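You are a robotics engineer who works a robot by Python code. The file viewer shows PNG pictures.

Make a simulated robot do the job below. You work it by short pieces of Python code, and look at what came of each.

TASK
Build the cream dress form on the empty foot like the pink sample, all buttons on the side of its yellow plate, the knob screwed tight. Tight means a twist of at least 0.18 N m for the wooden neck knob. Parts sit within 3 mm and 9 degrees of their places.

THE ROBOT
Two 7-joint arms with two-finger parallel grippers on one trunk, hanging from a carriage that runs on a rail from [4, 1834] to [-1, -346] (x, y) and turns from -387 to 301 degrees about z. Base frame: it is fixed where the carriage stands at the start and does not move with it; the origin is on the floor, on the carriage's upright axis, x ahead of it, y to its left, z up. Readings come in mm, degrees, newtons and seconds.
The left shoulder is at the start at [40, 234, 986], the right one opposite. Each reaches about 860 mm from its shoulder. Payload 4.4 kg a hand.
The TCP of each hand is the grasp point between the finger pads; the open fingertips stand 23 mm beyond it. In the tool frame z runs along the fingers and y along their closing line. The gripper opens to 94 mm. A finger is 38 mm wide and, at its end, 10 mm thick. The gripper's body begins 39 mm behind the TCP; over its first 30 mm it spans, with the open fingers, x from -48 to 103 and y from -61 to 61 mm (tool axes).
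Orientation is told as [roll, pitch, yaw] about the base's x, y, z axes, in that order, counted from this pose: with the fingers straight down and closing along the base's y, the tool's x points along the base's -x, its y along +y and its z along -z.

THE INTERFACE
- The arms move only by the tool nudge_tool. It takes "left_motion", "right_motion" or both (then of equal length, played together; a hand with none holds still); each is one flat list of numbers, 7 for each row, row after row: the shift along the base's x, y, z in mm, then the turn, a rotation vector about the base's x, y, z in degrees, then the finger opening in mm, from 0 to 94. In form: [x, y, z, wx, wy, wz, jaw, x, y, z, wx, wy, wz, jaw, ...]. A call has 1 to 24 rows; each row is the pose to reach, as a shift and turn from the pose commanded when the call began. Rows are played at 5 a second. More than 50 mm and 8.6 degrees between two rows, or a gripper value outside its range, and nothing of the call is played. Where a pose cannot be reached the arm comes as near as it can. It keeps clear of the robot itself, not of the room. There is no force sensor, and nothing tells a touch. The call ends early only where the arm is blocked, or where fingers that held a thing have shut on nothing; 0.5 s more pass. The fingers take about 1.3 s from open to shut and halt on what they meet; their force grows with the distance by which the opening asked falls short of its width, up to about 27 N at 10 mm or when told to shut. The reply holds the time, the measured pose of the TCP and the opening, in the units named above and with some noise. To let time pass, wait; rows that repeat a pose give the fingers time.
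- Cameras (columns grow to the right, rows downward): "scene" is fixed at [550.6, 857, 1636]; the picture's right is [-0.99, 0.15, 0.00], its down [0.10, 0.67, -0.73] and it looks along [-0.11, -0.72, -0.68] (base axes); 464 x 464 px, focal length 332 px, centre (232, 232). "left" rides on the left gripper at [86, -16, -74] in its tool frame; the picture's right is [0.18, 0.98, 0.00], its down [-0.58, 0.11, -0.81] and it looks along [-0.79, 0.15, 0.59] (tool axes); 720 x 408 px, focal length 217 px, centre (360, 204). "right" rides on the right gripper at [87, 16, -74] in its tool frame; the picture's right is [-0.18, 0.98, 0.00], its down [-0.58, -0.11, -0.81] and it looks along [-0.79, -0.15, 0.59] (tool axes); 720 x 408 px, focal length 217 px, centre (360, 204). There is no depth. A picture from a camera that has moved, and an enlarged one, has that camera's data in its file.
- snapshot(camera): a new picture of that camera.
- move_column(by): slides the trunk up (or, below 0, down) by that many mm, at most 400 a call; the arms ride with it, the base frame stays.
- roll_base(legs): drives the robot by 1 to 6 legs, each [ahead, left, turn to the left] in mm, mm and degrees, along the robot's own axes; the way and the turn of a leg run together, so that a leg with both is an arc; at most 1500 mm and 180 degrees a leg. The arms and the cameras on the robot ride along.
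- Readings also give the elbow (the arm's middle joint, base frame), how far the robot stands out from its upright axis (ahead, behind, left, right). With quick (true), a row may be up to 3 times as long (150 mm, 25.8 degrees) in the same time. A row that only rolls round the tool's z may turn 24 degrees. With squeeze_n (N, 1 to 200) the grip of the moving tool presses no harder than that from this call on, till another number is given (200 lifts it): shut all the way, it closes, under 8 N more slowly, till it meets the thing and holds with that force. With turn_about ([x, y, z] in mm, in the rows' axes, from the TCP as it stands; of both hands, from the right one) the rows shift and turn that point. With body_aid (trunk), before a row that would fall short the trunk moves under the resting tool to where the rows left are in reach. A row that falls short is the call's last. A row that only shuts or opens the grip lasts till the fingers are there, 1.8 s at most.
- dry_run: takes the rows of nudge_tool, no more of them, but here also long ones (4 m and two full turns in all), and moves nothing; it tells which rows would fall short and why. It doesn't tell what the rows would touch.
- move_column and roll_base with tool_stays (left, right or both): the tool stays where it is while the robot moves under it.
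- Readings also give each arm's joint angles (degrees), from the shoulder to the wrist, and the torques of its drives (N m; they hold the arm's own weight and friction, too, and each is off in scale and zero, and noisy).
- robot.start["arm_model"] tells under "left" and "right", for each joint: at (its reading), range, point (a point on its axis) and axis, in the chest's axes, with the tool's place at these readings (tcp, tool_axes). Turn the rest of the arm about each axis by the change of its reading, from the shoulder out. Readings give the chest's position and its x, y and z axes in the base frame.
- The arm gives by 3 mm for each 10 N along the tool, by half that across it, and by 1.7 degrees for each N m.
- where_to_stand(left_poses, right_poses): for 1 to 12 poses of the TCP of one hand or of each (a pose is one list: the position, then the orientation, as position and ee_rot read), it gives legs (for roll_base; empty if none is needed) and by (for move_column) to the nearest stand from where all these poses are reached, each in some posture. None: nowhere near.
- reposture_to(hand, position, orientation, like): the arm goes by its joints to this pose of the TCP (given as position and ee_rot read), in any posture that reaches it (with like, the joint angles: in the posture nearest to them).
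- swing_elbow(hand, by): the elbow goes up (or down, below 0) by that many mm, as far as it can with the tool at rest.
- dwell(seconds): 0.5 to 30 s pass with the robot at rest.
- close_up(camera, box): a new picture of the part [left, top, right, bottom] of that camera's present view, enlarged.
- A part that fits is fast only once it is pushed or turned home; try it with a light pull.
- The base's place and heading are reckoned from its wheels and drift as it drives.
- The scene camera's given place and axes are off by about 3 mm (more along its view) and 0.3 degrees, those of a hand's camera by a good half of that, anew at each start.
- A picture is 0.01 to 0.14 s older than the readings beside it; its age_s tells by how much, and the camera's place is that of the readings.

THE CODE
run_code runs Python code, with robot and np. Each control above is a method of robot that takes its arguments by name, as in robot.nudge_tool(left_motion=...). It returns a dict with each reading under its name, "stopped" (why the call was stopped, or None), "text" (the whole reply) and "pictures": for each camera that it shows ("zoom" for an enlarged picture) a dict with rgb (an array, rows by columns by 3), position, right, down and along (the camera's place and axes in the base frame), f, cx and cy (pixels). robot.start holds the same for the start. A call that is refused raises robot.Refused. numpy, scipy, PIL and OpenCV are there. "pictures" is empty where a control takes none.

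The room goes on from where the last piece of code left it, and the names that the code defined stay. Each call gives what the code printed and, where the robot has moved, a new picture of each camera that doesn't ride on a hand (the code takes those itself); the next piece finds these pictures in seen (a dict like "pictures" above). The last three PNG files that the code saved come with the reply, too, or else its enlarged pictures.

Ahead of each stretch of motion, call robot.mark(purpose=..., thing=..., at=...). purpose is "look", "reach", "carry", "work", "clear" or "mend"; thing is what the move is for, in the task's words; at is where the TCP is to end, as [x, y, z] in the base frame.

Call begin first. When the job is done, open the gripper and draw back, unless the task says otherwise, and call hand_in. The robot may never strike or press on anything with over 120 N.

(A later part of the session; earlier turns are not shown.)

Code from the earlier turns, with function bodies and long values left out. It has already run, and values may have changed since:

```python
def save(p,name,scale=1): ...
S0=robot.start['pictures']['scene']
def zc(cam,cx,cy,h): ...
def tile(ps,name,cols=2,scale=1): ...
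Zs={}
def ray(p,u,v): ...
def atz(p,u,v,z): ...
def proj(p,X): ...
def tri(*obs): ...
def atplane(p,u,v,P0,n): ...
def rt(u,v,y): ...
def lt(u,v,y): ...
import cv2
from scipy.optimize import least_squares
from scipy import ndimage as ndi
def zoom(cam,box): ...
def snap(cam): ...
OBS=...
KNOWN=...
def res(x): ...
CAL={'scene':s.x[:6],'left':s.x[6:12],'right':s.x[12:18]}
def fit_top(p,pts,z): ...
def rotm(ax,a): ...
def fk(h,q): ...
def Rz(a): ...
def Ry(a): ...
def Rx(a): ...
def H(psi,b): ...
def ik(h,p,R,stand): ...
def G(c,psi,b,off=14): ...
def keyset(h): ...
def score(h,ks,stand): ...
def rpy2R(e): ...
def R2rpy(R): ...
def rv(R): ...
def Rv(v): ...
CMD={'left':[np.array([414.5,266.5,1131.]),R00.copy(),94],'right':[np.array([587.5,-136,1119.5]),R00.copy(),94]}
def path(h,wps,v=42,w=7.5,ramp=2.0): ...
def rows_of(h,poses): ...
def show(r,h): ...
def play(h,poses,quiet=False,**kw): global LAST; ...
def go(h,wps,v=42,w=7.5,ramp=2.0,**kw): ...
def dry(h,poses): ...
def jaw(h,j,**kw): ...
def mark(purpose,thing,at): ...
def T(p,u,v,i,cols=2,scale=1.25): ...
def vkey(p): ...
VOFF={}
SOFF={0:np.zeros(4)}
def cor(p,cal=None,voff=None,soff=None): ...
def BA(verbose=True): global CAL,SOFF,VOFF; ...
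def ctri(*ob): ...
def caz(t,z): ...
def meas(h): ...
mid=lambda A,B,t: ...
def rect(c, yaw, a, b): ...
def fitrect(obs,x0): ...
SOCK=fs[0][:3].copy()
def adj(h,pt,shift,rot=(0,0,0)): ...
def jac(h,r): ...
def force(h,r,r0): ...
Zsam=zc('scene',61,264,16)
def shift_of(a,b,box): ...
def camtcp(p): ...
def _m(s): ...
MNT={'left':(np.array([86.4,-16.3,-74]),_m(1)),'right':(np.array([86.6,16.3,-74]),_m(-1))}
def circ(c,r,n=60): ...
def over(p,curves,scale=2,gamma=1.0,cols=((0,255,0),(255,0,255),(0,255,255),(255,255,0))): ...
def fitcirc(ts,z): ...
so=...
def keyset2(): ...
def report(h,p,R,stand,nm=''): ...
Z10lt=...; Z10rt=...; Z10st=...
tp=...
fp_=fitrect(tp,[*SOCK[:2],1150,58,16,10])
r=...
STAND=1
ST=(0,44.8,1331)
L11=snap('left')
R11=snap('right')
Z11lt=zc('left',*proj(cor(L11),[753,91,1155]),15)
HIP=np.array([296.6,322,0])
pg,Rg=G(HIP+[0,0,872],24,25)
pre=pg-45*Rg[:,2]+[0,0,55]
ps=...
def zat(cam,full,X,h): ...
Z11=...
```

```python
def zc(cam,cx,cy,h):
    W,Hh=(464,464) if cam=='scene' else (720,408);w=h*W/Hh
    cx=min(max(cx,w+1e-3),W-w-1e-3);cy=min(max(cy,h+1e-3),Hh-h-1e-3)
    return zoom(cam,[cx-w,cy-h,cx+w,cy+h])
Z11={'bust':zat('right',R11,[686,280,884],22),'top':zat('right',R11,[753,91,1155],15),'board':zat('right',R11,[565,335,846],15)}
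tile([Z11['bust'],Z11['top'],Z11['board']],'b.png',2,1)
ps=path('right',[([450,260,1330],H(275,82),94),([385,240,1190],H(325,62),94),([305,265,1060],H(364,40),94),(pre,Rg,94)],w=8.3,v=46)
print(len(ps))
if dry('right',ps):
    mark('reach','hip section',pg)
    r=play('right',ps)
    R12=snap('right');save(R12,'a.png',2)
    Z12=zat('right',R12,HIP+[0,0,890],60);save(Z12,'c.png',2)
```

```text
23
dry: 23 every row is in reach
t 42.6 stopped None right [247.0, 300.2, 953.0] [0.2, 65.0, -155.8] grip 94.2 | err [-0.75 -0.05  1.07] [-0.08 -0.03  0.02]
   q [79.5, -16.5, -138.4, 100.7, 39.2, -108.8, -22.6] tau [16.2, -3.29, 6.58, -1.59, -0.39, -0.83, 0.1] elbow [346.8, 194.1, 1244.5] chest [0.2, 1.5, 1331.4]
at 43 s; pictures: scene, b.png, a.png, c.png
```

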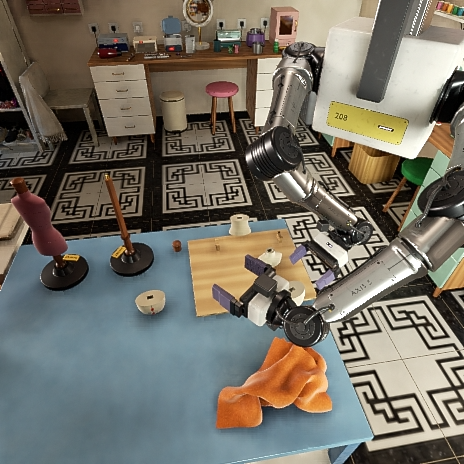

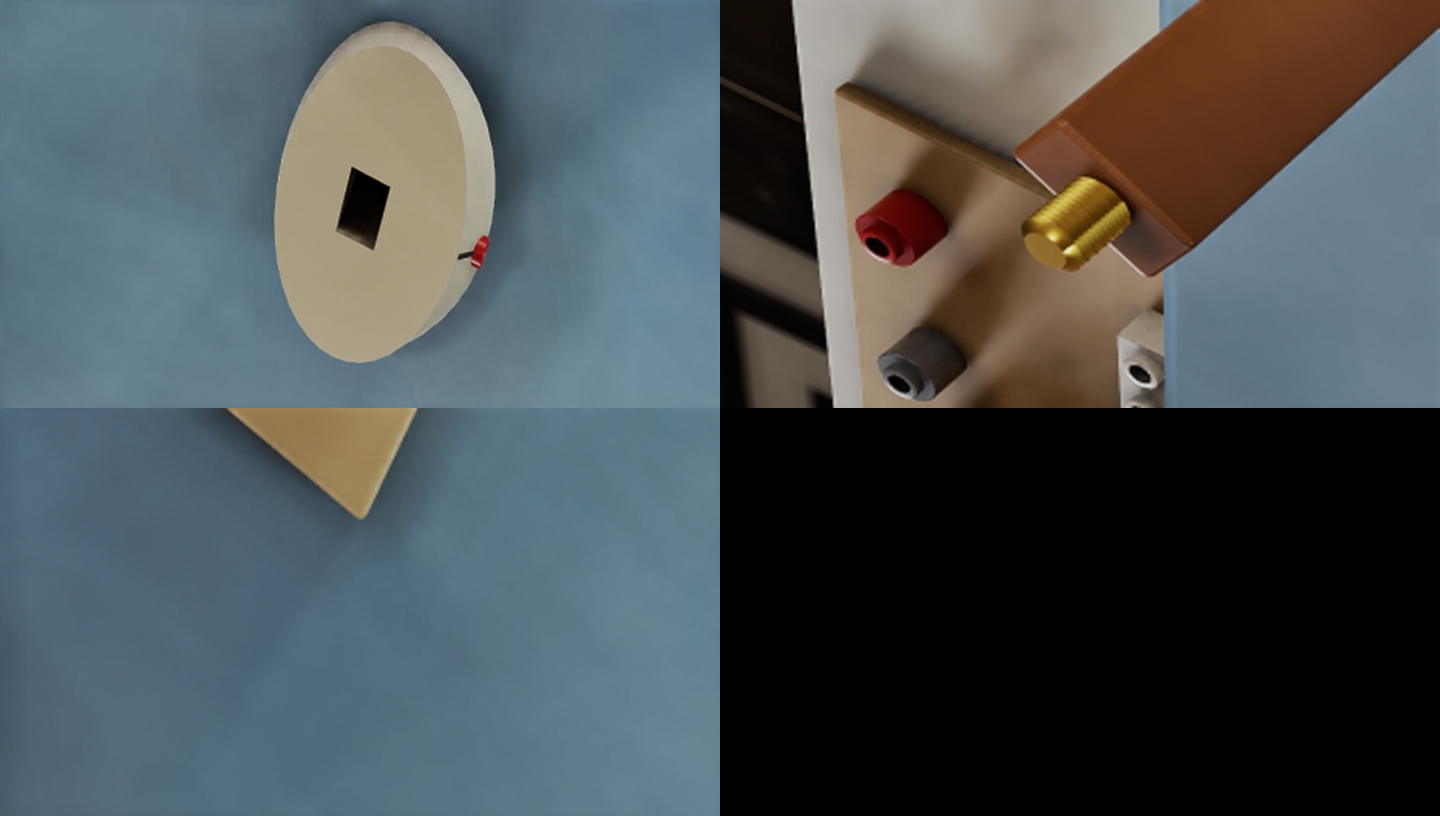

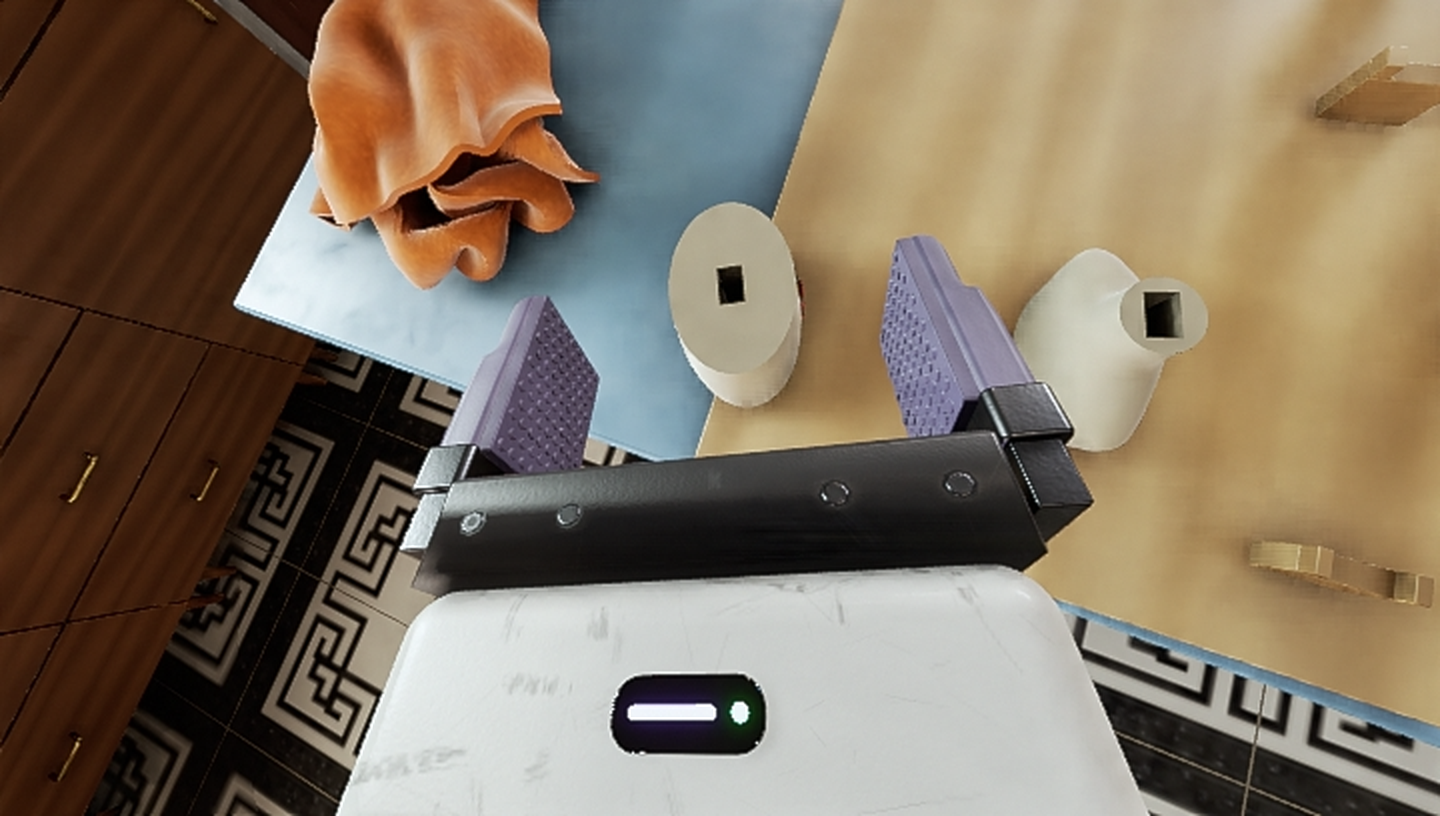

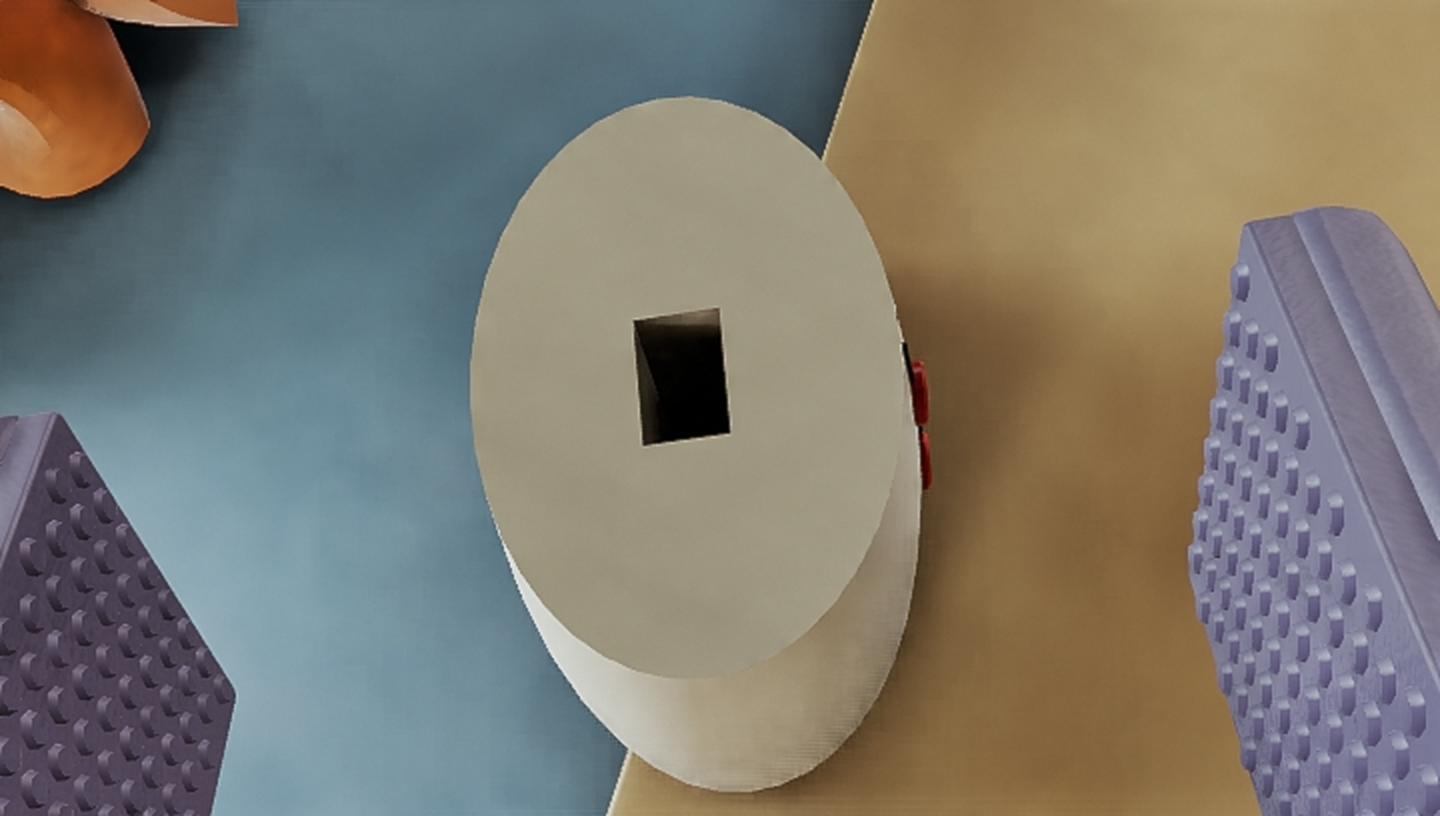

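```python
Z12s=zat('right',R12,[323,174,902],34)
def hole(p,seed=None,thr=None):
    "sub-pixel corners of the dark rectangular hole near seed"
    g=cv2.cvtColor(p['rgb'],cv2.COLOR_RGB2GRAY).astype(float);Hh,W=g.shape
    if seed is None: seed=(W/2,Hh/2)
    x,y=int(seed[0]),int(seed[1]);w=70
    top=np.percentile(g[max(0,y-w):y+w,max(0,x-w):x+w],70)
    lab,n=ndi.label(ndi.gaussian_filter(g,0.7)<(thr or 0.85)*top)
    k=lab[y,x];assert k>0
    m=ndi.binary_fill_holes(lab==k).astype(np.uint8);c=max(cv2.findContours(m,cv2.RETR_EXTERNAL,cv2.CHAIN_APPROX_NONE)[0],key=len)
    hull=cv2.convexHull(c)
    for e in np.linspace(1,30,60):
        a=cv2.approxPolyDP(hull,e,True)
        if len(a)==4:break
    return refine_quad(g,a[:,0].astype(float)+.5)
def refine_quad(g,a,w=4):
    lines=[];cen=a.mean(0)
    for i in range(4):
        A,B=a[i],a[(i+1)%4];d=(B-A)/np.linalg.norm(B-A);n=np.array([-d[1],d[0]]);n*=np.sign(n@(A-cen));pts=[]
        s=np.arange(-w,w+.01,.1)
        for t in np.linspace(.15,.85,25):
            c=A+(B-A)*t;xy=c+s[:,None]*n
            pr=ndi.gaussian_filter1d(ndi.map_coordinates(g,[xy[:,1]-.5,xy[:,0]-.5],order=1),6,order=1,mode='nearest')
            pts.append(xy[np.argmax(pr)])
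        l=cv2.fitLine(np.array(pts,np.float32),cv2.DIST_HUBER,0.3,.01,.01).ravel();lines.append(l)
    out=[]
    for i in range(4):
        l1,l2=lines[i-1],lines[i];t=np.linalg.solve(np.array([l1[:2],-l2[:2]]).T,l2[2:]-l1[2:]);out.append(l1[2:]+t[0]*l1[:2])
    return np.array(out,float)
def hole3(p,C,thr=None):
    "corners ordered like the predicted 3D corners C"
    uv=proj(cor(p),C);h=hole(p,uv.mean(0),thr);u0=uv-uv.mean(0);h0=h-h.mean(0)
    return h[[np.argmin(np.linalg.norm(h0-u,axis=1)) for u in u0]]
Ch=rect([296.6,322,895],24,16.8,10.8);Cs=rect([323,174,902],14,16.8,10.8);Cb=rect([686.6,280,884],9,16.8,10.8)
h1=hole3(Z12,Ch);h2=hole3(Zs['hip'],Ch);print(h1*2,h2*2)
i_hip=len(OBS)
for a,b in zip(h1,h2): OBS.append([(Z12,*a),(Zs['hip'],*b)])
s1=hole3(Z12s,Cs);s2=hole3(Zs['sh'],Cs);print(s1,s2*2+[928,0])
OBS[22].append((Z12s,*s1[3]));OBS[23].append((Z12s,*s1[2]))
for i in (0,1): OBS.append([(Z12s,*s1[i]),(Zs['sh'],*s2[i])])
b1=hole3(Z11['bust'],Cb);print(b1)
for k,i in [(4,3),(5,0),(6,1),(7,2)]: OBS[k].append((Z11['bust'],*b1[i]))
OBS[17].append((Z11['board'],362,520-408))
OBS[29]+= [(Z11['top'],324,251),(Z11lt,700/2,584/2)];OBS[30]+=[(Z11['top'],343,122),(Z11lt,604/2,341/2)];OBS[31]+=[(Z11['top'],475,247),(Z11lt,809/2,412/2)]
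BA()
for k,v in VOFF.items(): print(k[:3],v)
for i,ob in enumerate(OBS):
    if i in (4,5,6,7,17,22,23) or i>=29: print(i,*ctri(*ob))
```

```text
[[730.25 432.99]
 [643.27 445.52]
 [633.   320.87]
 [718.87 307.58]] [[515.8  275.96]
 [566.32 328.5 ]
 [466.77 385.07]
 [420.39 336.8 ]]
[[393.53 277.68]
 [293.42 273.84]
 [283.89 135.19]
 [392.79 137.54]] [[1452.45  262.73]
 [1485.96  311.84]
 [1381.93  343.63]
 [1348.    293.86]]
[[351.75 166.66]
 [390.37 187.15]
 [373.82 250.32]
 [335.97 231.48]]
[[ 1.5  -3.55  2.8   0.    0.25  0.33]
 [-0.1   0.13  1.6   0.06 -0.    0.22]
 [-2.09  1.55 -3.81  0.03  0.04  0.04]] cost 57.81257556033258 {0: array([0., 0., 0., 0.]), 1: array([ 0.27,  1.14, -0.09, -0.17])}
('left', 0, (np.float64(317.8), np.float64(61.0), np.float64(1037.7))) [-0.17  0.41  0.1  -0.03 -0.01 -0.02]
('left', 0, (np.float64(328.0), np.float64(250.5), np.float64(1205.8))) [ 0.33 -0.35 -0.01  0.02  0.03  0.06]
('left', 0, (np.float64(405.2), np.float64(472.1), np.float64(1007.4))) [-0.18  0.05  0.04 -0.01 -0.03 -0.02]
('left', 1, (np.float64(405.7), np.float64(470.8), np.float64(1008.3))) [ 0.03 -0.08 -0.07  0.02  0.    0.  ]
('right', 0, (np.float64(500.9), np.float64(-119.4), np.float64(1192.6))) [-0.04  0.03  0.03 -0.   -0.01  0.  ]
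('right', 0, (np.float64(501.1), np.float64(-119.4), np.float64(1192.6))) [-0.06  0.01  0.08 -0.01 -0.01 -0.02]
('right', 0, (np.float64(501.3), np.float64(-119.2), np.float64(1192.6))) [-0.07  0.08 -0.13  0.01  0.01  0.01]
('right', 1, (np.float64(226.3), np.float64(274.6), np.float64(1062.0))) [ 0.02 -0.01 -0.15 -0.    0.01 -0.01]
('right', 1, (np.float64(439.7), np.float64(268.6), np.float64(1538.9))) [ 0.07 -0.05  0.05  0.01 -0.    0.02]
4 [695.99 276.83 884.58] [0.07 0.2  0.07 0.16]
5 [679.3  274.41 884.7 ] [0.08 0.1  0.08 0.04]
6 [677.84 285.04 884.69] [0.03 0.16 0.02 0.15]
7 [694.51 287.61 884.72] [0.13 0.19 0.04 0.13]
17 [565.76 336.07 846.54] [0.11 0.33 0.09 0.18]
22 [333.15 171.36 901.62] [0.19 0.3  0.16]
23 [330.81 181.96 901.68] [0.12 0.16 0.11]
29 [ 753.29   91.22 1165.08] [0.03 0.05 0.08 0.17 0.12]
30 [ 745.2    87.21 1151.41] [0.12 0.04 0.09 0.14 0.03]
31 [ 753.38  100.35 1151.53] [0.18 0.07 0.01 0.04 0.11]
32 [292.49 317.71 896.92] [0.1 0.1]
33 [288.29 327.39 897.17] [0.22 0.22]
34 [303.74 334.18 897.23] [0.22 0.22]
35 [307.82 324.77 896.59] [0.5 0.5]
36 [316.81 167.76 901.39] [0.36 0.36]
37 [314.4  177.68 901.32] [0.02 0.02]
at 43 s; pictures: 131_zoom.png
```

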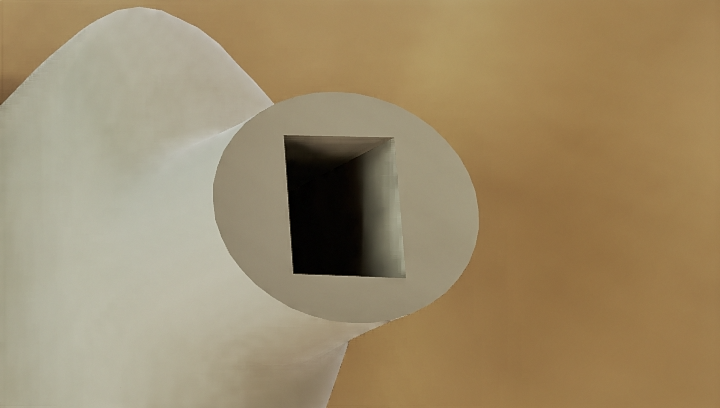

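```python
for i,uv in enumerate([(512,272),(567,328),(467,386),(414,328)]): OBS[32+i][1]=(Zs['hip'],uv[0]/2,uv[1]/2)
OBS[36]=[(Z12s,407,278),T(Zs['sh'],1453,262,1,2,2)];OBS[22][2]=(Z12s,394,137)
SCR={'left':np.array([(463,481),(599,492),(884,515),(986,522)])/2,'right':np.array([(472,522),(569,515),(835,493),(960,484)])/2}
def toolcam(h,p=None):
    R=MNT[h][1];q={'position':MNT[h][0],'right':R[:,0],'down':R[:,1],'along':R[:,2],'cam':h,'stand':0,'rgb':None,'f':216.9,'cx':360.,'cy':204.}
    if p is not None: q.update({k:p[k] for k in ('rgb','f','cx','cy')})
    return q
TC={h:toolcam(h) for h in SCR};XS=np.array([26,-45,33,19.])
def BA(verbose=True):
    global CAL,VOFF,SOFF,XS
    keys=sorted({vkey(o[0]) for ob in OBS for o in ob if o[0]['cam']!='scene'});st=[k for k in SOFF if k]
    def unp(x):
        cal={'scene':x[:6],'left':x[6:12],'right':x[12:18]};n=18+6*len(keys)
        return cal,{k:x[18+6*i:24+6*i] for i,k in enumerate(keys)},{0:np.zeros(4),**{k:x[n+4*i:n+4*i+4] for i,k in enumerate(st)}}
    def res(x):
        cal,vo,so=unp(x);sg=[1.7,1.7,3]
        r=[x[:3]/[3,3,5],x[3:6]/0.3,x[6:9]/sg,x[9:12]/0.17,x[12:15]/sg,x[15:18]/0.17]+[v/[.35,.35,.35,.05,.05,.05] for v in vo.values()]+[so[k]/[6,6,.5,1] for k in st]
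        for ob in OBS:
            rs=[ray(cor(p,cal,vo,so),u,v) for p,u,v in ob]
            A=sum(np.eye(3)-np.outer(d,d) for o,d in rs);X=np.linalg.solve(A,sum(o-d*(d@o) for o,d in rs))
            for o,d in rs: e=X-o;r.append((e-d*(d@e))/0.2)
        for p,u,v,X in KNOWN:
            o,d=ray(cor(p,cal,vo,so),u,v);r.append(np.cross(X-o,d)/1.5)
        a,b,y1,y2=x[-4:]
        for h in SCR:
            q=cor(TC[h],cal,vo,so)
            for uv,y in zip(SCR[h],(-y1,-y2,y2,y1)):
                o,d=ray(q,*uv);r.append(np.cross(np.array([a,y,b])-o,d)/0.25)
        return np.concatenate(r)
    x0=np.concatenate([CAL['scene'],CAL['left'],CAL['right']]+[VOFF.get(k,np.zeros(6)) for k in keys]+[SOFF[k] for k in st]+[XS])
    s=least_squares(res,x0,loss='soft_l1',f_scale=2,max_nfev=15)
    CAL,VOFF,SOFF=unp(s.x);XS=s.x[-4:]
    if verbose: print(s.x[:18].reshape(3,6),'cost',s.cost,SOFF,XS,np.abs(s.fun[-24:]).max())
BA()
for i in (4,5,6,7,17,18,19,20,21,22,23,29,30,31,32,33,34,35,36,37): print(i,*ctri(*OBS[i]))
def ell(c,yaw,a,b,n=80,R=None):
    t=np.linspace(0,2*np.pi,n);return np.array(c)+np.stack([a*np.cos(t),b*np.sin(t),0*t],1)@(Rz(yaw) if R is None else R).T
def pose_from(ids):
    P=np.array([ctri(*OBS[i])[0] for i in ids]);l=(P[3]-P[0]+P[2]-P[1])/2;s=(P[1]-P[0]+P[2]-P[3])/2
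    print(P.mean(0),np.linalg.norm(l).round(2),np.linalg.norm(s).round(2),np.degrees(np.arctan2(l[1],l[0])).round(2),(np.degrees(np.arctan2(s[1],s[0]))-90).round(2),l/np.linalg.norm(l),s/np.linalg.norm(s));return P.mean(0)
HIP=pose_from([32,33,34,35]);BUST=pose_from([5,6,7,4]);SH=pose_from([36,37,23,22]);WAIST=pose_from([19,20,21,18])
P=np.array([caz((Z12,u/2,v/2),HIP[2])[:2] for u,v in [(690,97),(822,162),(896,315),(897,470),(830,603),(687,679),(540,594),(470,395),(510,218),(590,128)]],np.float32);print(cv2.fitEllipse(P))
b=fitcirc([T(Zsam,u,v,1,2,1.5) for u,v in [(892,410),(915,452),(1000,483),(1080,468),(1160,418),(1214,335),(1195,280)]],879.8)
pl=[caz((Zs['sample'],u/2.5,v/2.5),860) for u,v in [(586,835),(722,848)]];d=pl[0]-pl[1];ys=np.degrees(np.arctan2(d[1],d[0]));print(b,ys)
save({'rgb':over(Zs['sample'],[ell([*b[:2],953],ys,41,29),ell([*b[:2],1003],ys,39,27),ell([*b[:2],1053],ys,31,22),ell([*b[:2],1098],ys,39.7,24.6),ell([*b[:2],1153],ys,13.8,13)],3)},'a.png')
for uv,y in [((896,240),47.1),((547,296),-47.1),((881,338),47.1),((600,378),-47.1)]: print('finger',atplane(cor(TC['right']),uv[0]/2,uv[1]/2,[0,y,0],[0,1,0]))
```

```text
[[ 0.82 -0.81  4.35  0.19  0.31  0.22]
 [ 0.93  1.99  1.05  0.21 -0.    0.13]
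 [-1.45  0.86 -3.59  0.05  0.14  0.01]] cost 50.934275483789335 {0: array([0., 0., 0., 0.]), 1: array([-0.04,  1.6 ,  0.07, -0.19])} [ 27.51 -48.97  38.69  21.21] 0.5544518085035577
4 [694.62 277.55 885.57] [0.09 0.19 0.06 0.18]
5 [677.99 275.11 885.69] [0.08 0.13 0.11 0.03]
6 [676.52 285.71 885.69] [0.04 0.16 0.04 0.15]
7 [693.13 288.3  885.7 ] [0.14 0.19 0.03 0.11]
17 [564.67 336.42 847.73] [0.15 0.41 0.19 0.14]
18 [396.46  -0.92 898.1 ] [0.13 0.13]
19 [379.87   0.7  898.1 ] [0.04 0.04]
20 [381.01  11.38 900.21] [0.03 0.03]
21 [397.82   9.66 899.83] [0.17 0.17]
22 [333.03 172.01 903.34] [0.15 0.22 0.09]
23 [330.67 182.6  903.36] [0.16 0.22 0.12]
29 [ 752.83   92.12 1164.58] [0.02 0.06 0.08 0.18 0.11]
30 [ 744.73   88.09 1150.94] [0.14 0.06 0.09 0.13 0.03]
31 [ 752.9   101.26 1151.04] [0.16 0.07 0.02 0.05 0.1 ]
32 [292.69 317.2  898.42] [0.01 0.01]
33 [288.29 327.08 898.43] [0.05 0.05]
34 [303.74 333.91 898.23] [0.05 0.05]
35 [308.   323.94 898.39] [0.08 0.08]
36 [316.71 167.85 903.27] [0.04 0.04]
37 [314.35 178.34 903.04] [0.15 0.15]
[298.18 325.53 898.37] 16.81 10.82 23.82 23.58 [ 0.91  0.4  -0.01] [-0.4   0.92 -0.01]
[685.57 281.67 885.66] 16.81 10.78 8.61 7.91 [ 0.99  0.15 -0.  ] [-0.14  0.99  0.01]
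[323.69 175.2  903.25] 16.85 10.8 14.47 12.62 [0.97 0.25 0.01] [-0.22  0.98 -0.01]
[388.79   5.2  899.06] 16.78 10.87 -5.7 -6.69 [ 0.99 -0.1  -0.01] [0.11 0.98 0.18]
((298.34063720703125, 325.4750061035156), (53.69291305541992, 77.1046371459961), 113.95500946044922)
[953.7  115.17  20.91] -15.902691659541592
finger [19.61 47.1  20.78]
finger [ 19.55 -47.1   20.81]
finger [-14.66  47.1   20.54]
finger [-17.28 -47.1   21.2 ]
at 43 s; pictures: a.png
```

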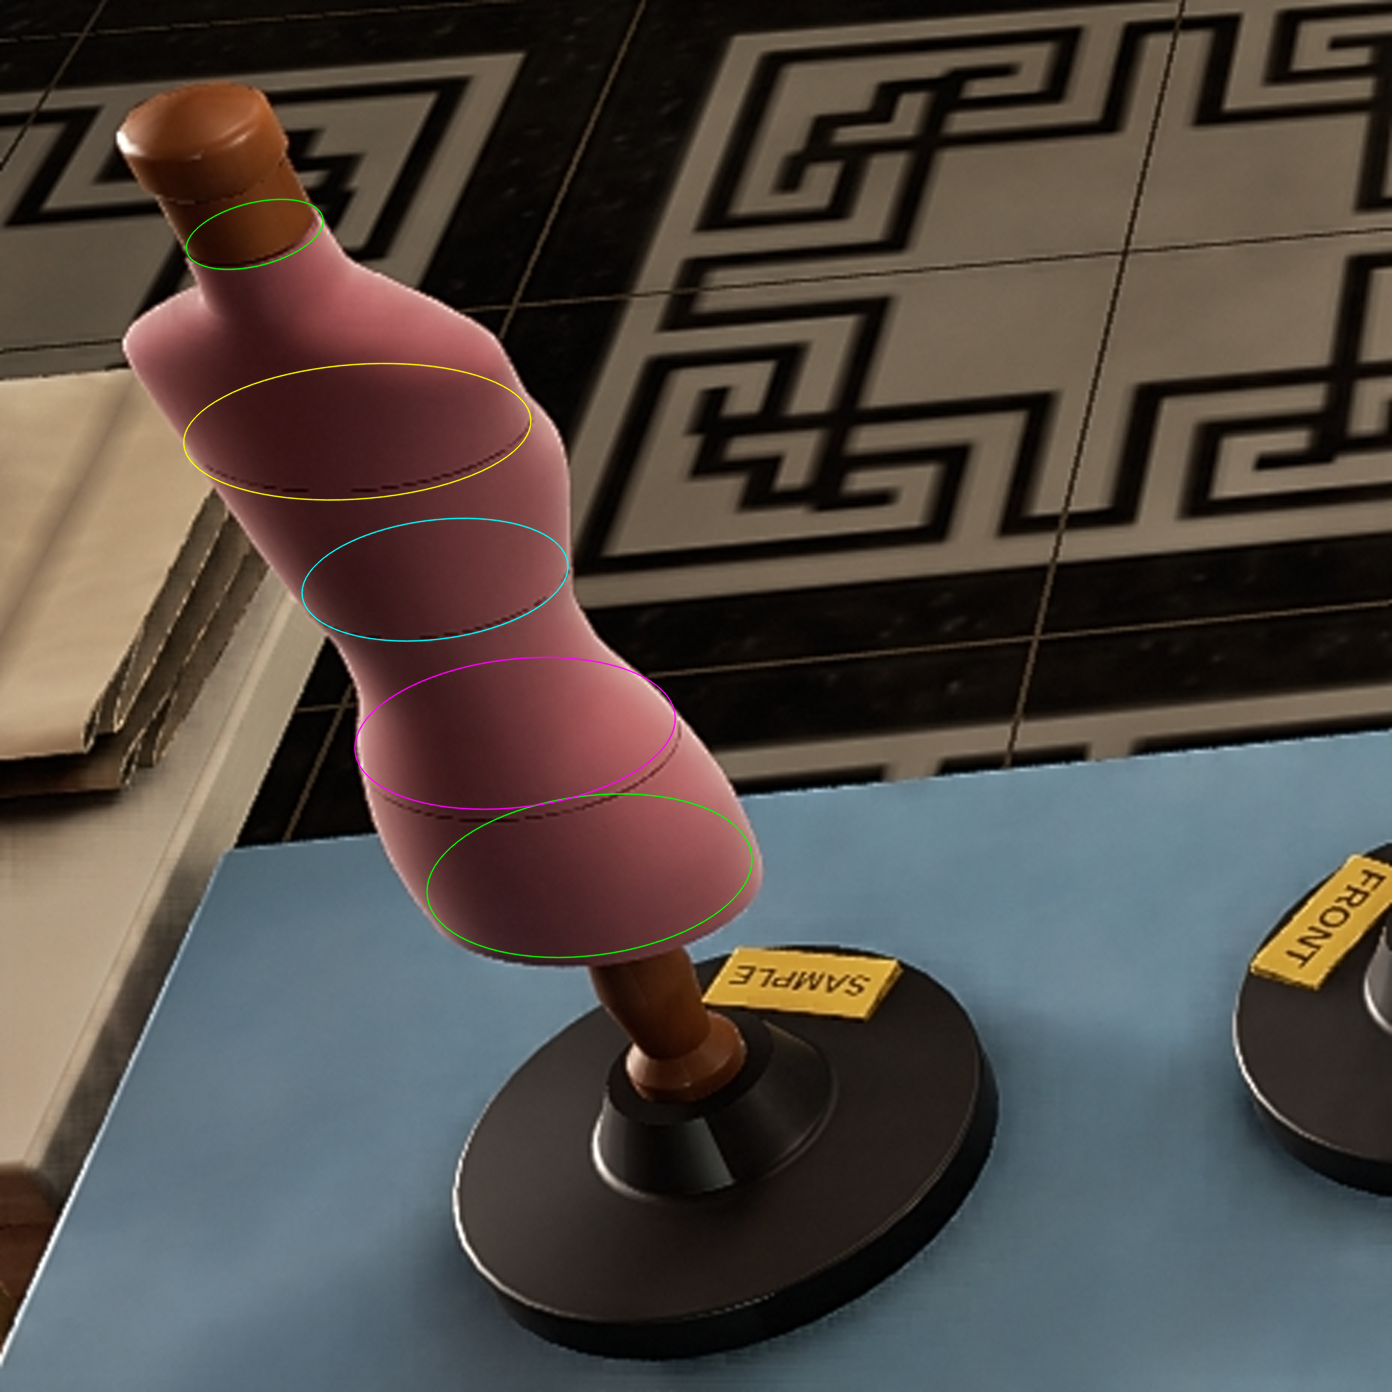

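```python
def W2B(p,R):
    s=SOFF[STAND];Q=Rz(-s[3]);return Q@(np.array(p)-s[:3]),Q@R
def B2W(p,R):
    s=SOFF[STAND];Q=Rz(s[3]);return Q@np.array(p)+s[:3],Q@R
pg,Rg=W2B(*G([HIP[0],HIP[1],875],23.85,25,13))
r=go('right',[(pg-18*Rg[:,2]+[0,0,14],Rg,88),(pg,Rg,80)],v=25)
R13=snap('right');save(R13,'a.png',2);print(camtcp(R13)[0]-pg)
```

```text
t 44.3 stopped None right [287.6, 319.7, 879.9] [0.7, 64.9, -155.7] grip 81.0 | err [ 1.24 -0.44 -0.52] [-0.31 -0.03 -0.38]
   q [65.6, -7.6, -133.4, 86.6, 20.2, -104.3, -35.9] tau [17.49, -4.44, 5.92, -0.98, -0.75, -0.68, 0.12] elbow [374.8, 140.7, 1157.5] chest [-0.5, 0.1, 1330.5]
[ 0.15 -1.39 -1.54]
at 44 s; pictures: scene, a.png
```

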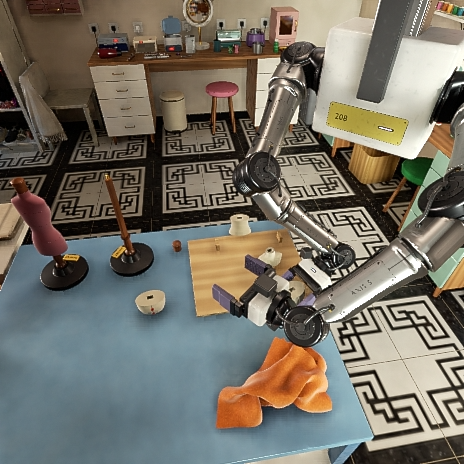

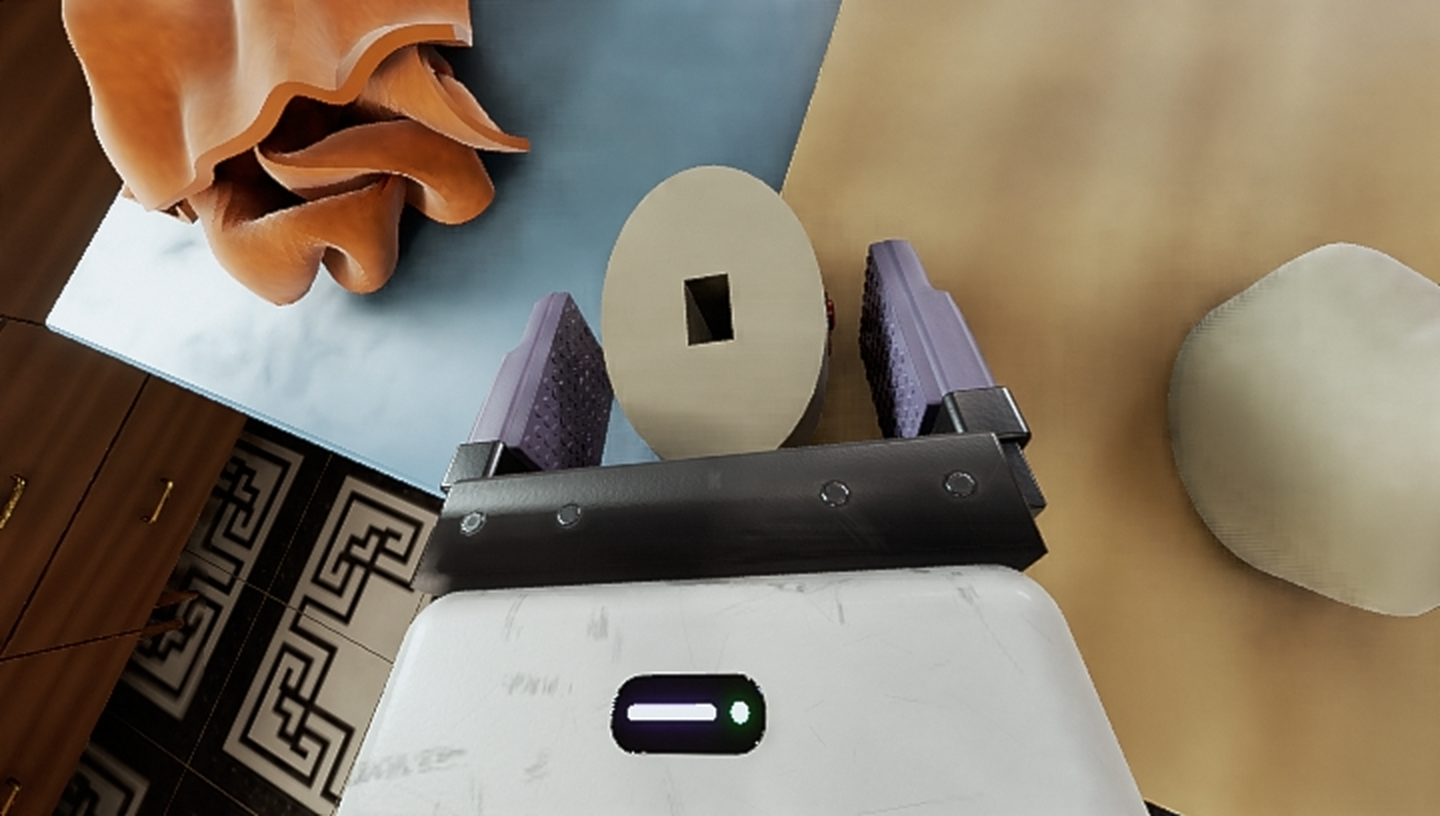

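```python
def model_pts(a,b,hole=True,z=0,n=90,dy=0,hw=(8.4,5.4)):
    P=[];Tn=[];K=[]
    if a:
        t=np.linspace(0,2*np.pi,n,endpoint=False)
        P+=list(np.stack([a*np.cos(t),b*np.sin(t)+dy,0*t+z],1));Tn+=list(np.stack([-a*np.sin(t),b*np.cos(t),0*t],1));K+=[0]*n
    if hole:
        C=np.array([[-1,-1],[1,-1],[1,1],[-1,1]])*hw
        for i in range(4):
            for s in np.linspace(.12,.88,10):
                P.append([*(C[i]+(C[(i+1)%4]-C[i])*s),z]);Tn.append([*(C[(i+1)%4]-C[i]),0]);K.append(1)
    Tn=np.array(Tn,float);return np.array(P,float),Tn/np.linalg.norm(Tn,axis=1)[:,None],np.array(K)
def edges(q,X,Tn,w,thr=3):
    uv=proj(q,X);t=proj(q,X+0.1*Tn)-uv;t/=np.linalg.norm(t,axis=1)[:,None];n=np.stack([-t[:,1],t[:,0]],1)
    s=np.arange(-w-2,w+2.01,.2);xy=uv[:,None]+s[None,:,None]*n[:,None]
    g=0
    for c in range(3):
        pr=sum(ndi.map_coordinates(q['rgb'][...,c].astype(float),[xy[...,1]+k*t[:,1:2]-.5,xy[...,0]+k*t[:,0:1]-.5],order=1,mode='nearest') for k in (-1,0,1))/3
        g=g+ndi.gaussian_filter1d(pr,4,axis=1,order=1,mode='nearest')**2
    g=np.sqrt(g/3)*5;g[:,abs(s)>w]=0;i=g.argmax(1);k=np.arange(len(i));Hh,W=q['rgb'].shape[:2]
    ok=(g[k,i]>thr)&(abs(s[i])<w-.3)&(uv[:,0]>3)&(uv[:,0]<W-3)&(uv[:,1]>3)&(uv[:,1]<Hh-3)
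    return xy[k,i],n,ok
def fitpose(views,c,R,ws=(14,8,4,2.5),free=None,verbose=True):
    "views: list of (corrected cam, model(P,T,K), mask or None)"
    c=np.array(c,float);free=list(range(6)) if free is None else free
    for w in ws:
        D=[]
        for q,(P,Tn,K),m in views:
            X=P@R.T+c;e,n,ok=edges(q,X,Tn@R.T,w)
            if m is not None: ok&=m(X,P)
            D.append((q,P[ok],e[ok],n[ok]))
        def res(y):
            x=np.zeros(6);x[free]=y
            return np.concatenate([((proj(q,P@(Rv(x[3:])@R).T+c+x[:3])-e)*n).sum(1) for q,P,e,n in D])
        s=least_squares(res,np.zeros(len(free)),loss='cauchy',f_scale=max(.4,w/5));x=np.zeros(6);x[free]=s.x
        c=c+x[:3];R=Rv(x[3:])@R
    if verbose: print('fit n',[len(d[1]) for d in D],'med',np.median(abs(s.fun)).round(2))
    return c,R
def draw(q,m,c,R,scale=2,gamma=1):
    im=cv2.resize(q['rgb'],None,fx=scale,fy=scale,interpolation=cv2.INTER_CUBIC);im=np.ascontiguousarray((255*(im/255.)**gamma).astype(np.uint8))
    for u in proj(q,m[0]@R.T+c): cv2.circle(im,tuple(int(x) for x in ((u*scale-.5)*16).round()),20,(0,255,0),-1,cv2.LINE_AA,4)
    return im
def tcam(p): return cor(toolcam(p['cam'],p))
def notbar(X,P):
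    uv=proj(cor(TC['right']),X);return uv[:,1]<240-(uv[:,0]-227)*24.5/271-4
Mhip=model_pts(38.6,26.9)
Z13=zc('right',360,155,85)
pw,Rw=B2W(*camtcp(R13))
c0,R0h=fitpose([(tcam(Z13),Mhip,notbar)],Rw.T@(HIP-pw),Rw.T@Rz(23.85))
print('hole top in tool',c0,'axis at pads',c0-23*R0h[:,2],'world',Rw@c0+pw,rv(Rz(-23.85)@Rw@R0h))
save({'rgb':draw(tcam(Z13),Mhip,c0,R0h)},'a.png')
```

```text
fit n [113] med 0.11
hole top in tool [21.95  0.04  2.55] axis at pads [ 1.13  0.04 12.31] world [298.11 324.08 897.79] [-0.36 -0.19 -0.17]
at 44 s; pictures: a.png
```

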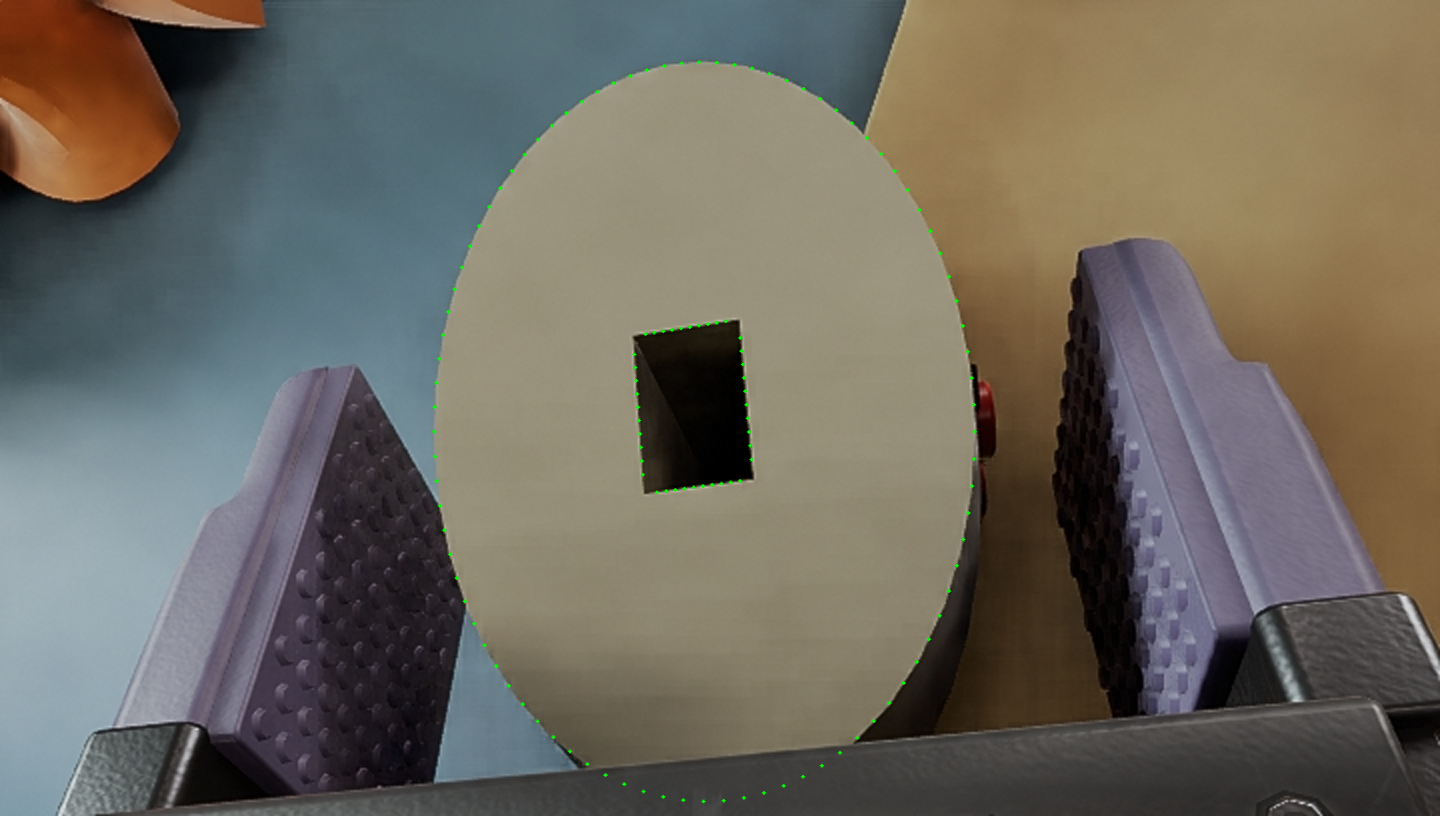

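```python
r=jaw('right',0,squeeze_n=20)
Z14=zc('right',360,155,85)
c1,R1h=fitpose([(tcam(Z14),Mhip,notbar)],c0,R0h)
print(c1,rv(R0h.T@R1h))
save({'rgb':draw(tcam(Z14),Mhip,c1,R1h)},'a.png')
```

```text
t 46.2 stopped None right [287.6, 319.7, 879.9] [0.5, 64.9, -155.8] grip 58.3 | err [ 1.24 -0.44 -0.52] [-0.23  0.   -0.3 ]
   q [65.6, -7.6, -133.4, 86.6, 20.2, -104.3, -35.8] tau [16.69, -4.06, 5.95, -1.07, -0.65, -0.78, 0.15] elbow [374.8, 140.7, 1157.5] chest [-0.5, 0.1, 1330.5]
fit n [115] med 0.12
[22.09 -0.01  2.39] [-0.06  0.01 -0.02]
at 46 s; pictures: scene, a.png
```

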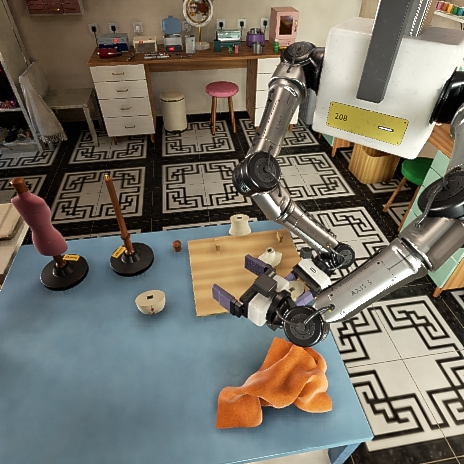

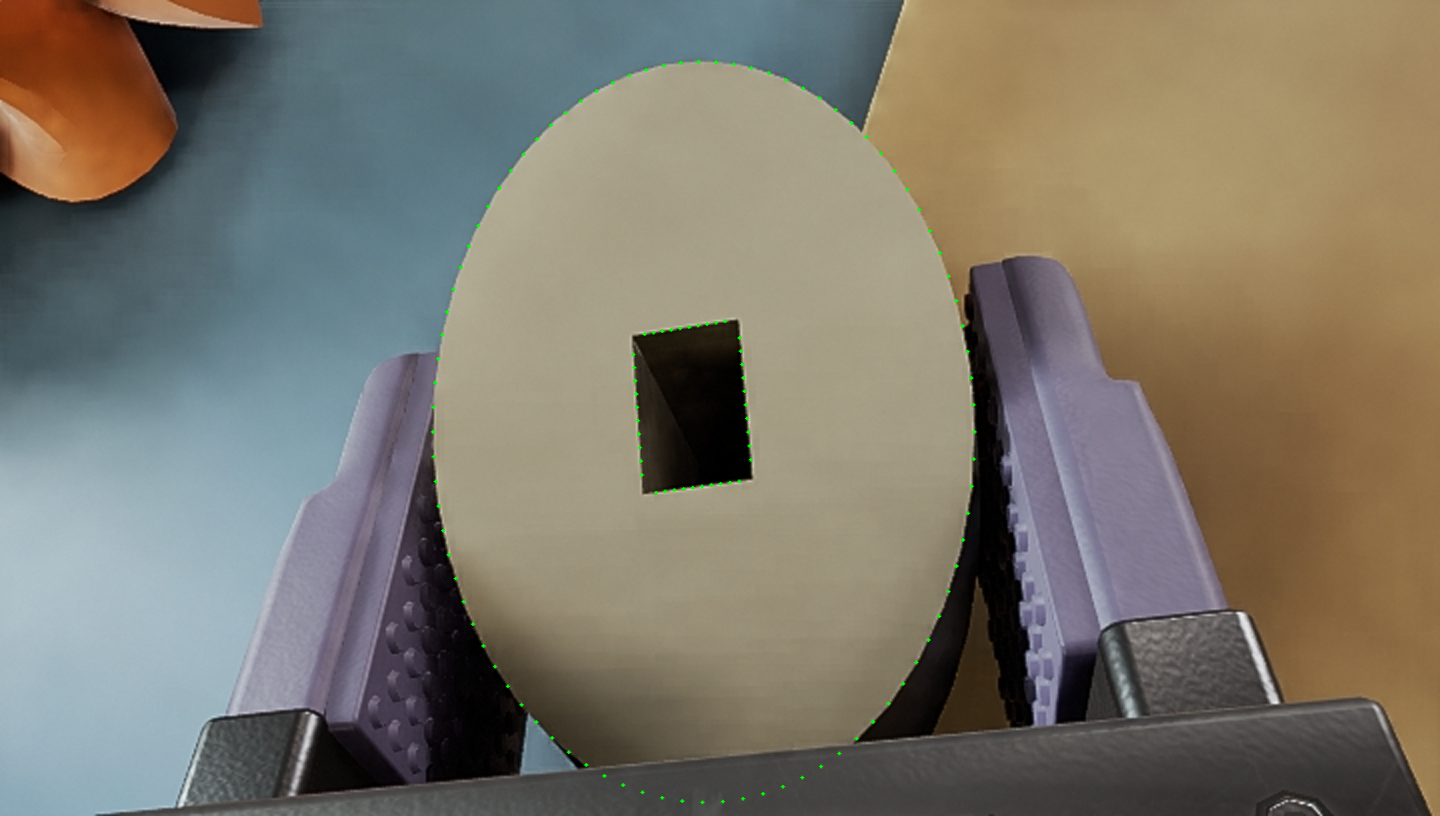

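```python
fp_=fitrect(tp,[*SOCK[:2],1150,58,16,10]);PT=fp_[0][:3].copy();PYAW=fp_[0][3];print(fp_,fitrect(so,[*SOCK,58,20,14]))
def tool_for(c,Rh,top,Rpart):
    Rw=Rpart@Rh.T;return W2B(np.array(top)-Rw@c,Rw)
ph,Rh=tool_for(c1,R1h,PT+[0,0,13.6+7+50],Rz(58.3))
p,R,_=CMD['right']
ps=path('right',[(p+[0,0,40],R,0),([390,240,1060],mid(R,Rh,.3),0),([590,135,1195],mid(R,Rh,.75),0),(ph+[-45,5,18],Rh,0),(ph,Rh,0)])
if dry('right',ps) and dry('right',ps+[(ph-[0,0,z],Rh,0) for z in range(30,230,30)]):
    mark('carry','hip section',ph-[0,0,222])
    r=play('right',ps)
    Z15=zc('right',360,155,85);c1,R1h=fitpose([(tcam(Z15),Mhip,notbar)],c1,R1h);print(c1,rv(R0h.T@R1h))
    L15=snap('left');Z15l=zat('left',L15,PT+[0,0,22],22);Z15s=zat('scene',S0,PT+[0,0,35],30)
    save(Z15l,'a.png',2);save(Z15s,'b.png',2.5);save(Z15,'c.png',1)
```

```text
(array([ 752.92,   92.16, 1151.02,   58.48,   15.65,    9.61]), np.float64(0.1062078106504174)) (array([752.4 ,  92.41, 879.99,  58.22,  20.49,  14.71]), np.float64(0.07674253932918873))
dry: 19 every row is in reach
dry: 24 every row is in reach
t 50.4 stopped None right [747.5, 84.0, 1201.8] [0.5, 65.0, -121.5] grip 58.3 | err [ 0.9   0.7  -0.76] [-0.06 -0.29 -0.38]
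   q [111.4, 77.9, -125.0, 102.3, 52.1, -13.6, -137.7] tau [13.74, -6.71, 10.99, -2.76, -0.36, 0.67, 0.11] elbow [521.7, -325.6, 1350.3] chest [0.5, -0.1, 1329.7]
fit n [114] med 0.11
[21.84 -0.02  2.6 ] [ 0.11  0.12 -0.08]
at 50 s; pictures: scene, a.png, b.png, c.png
```

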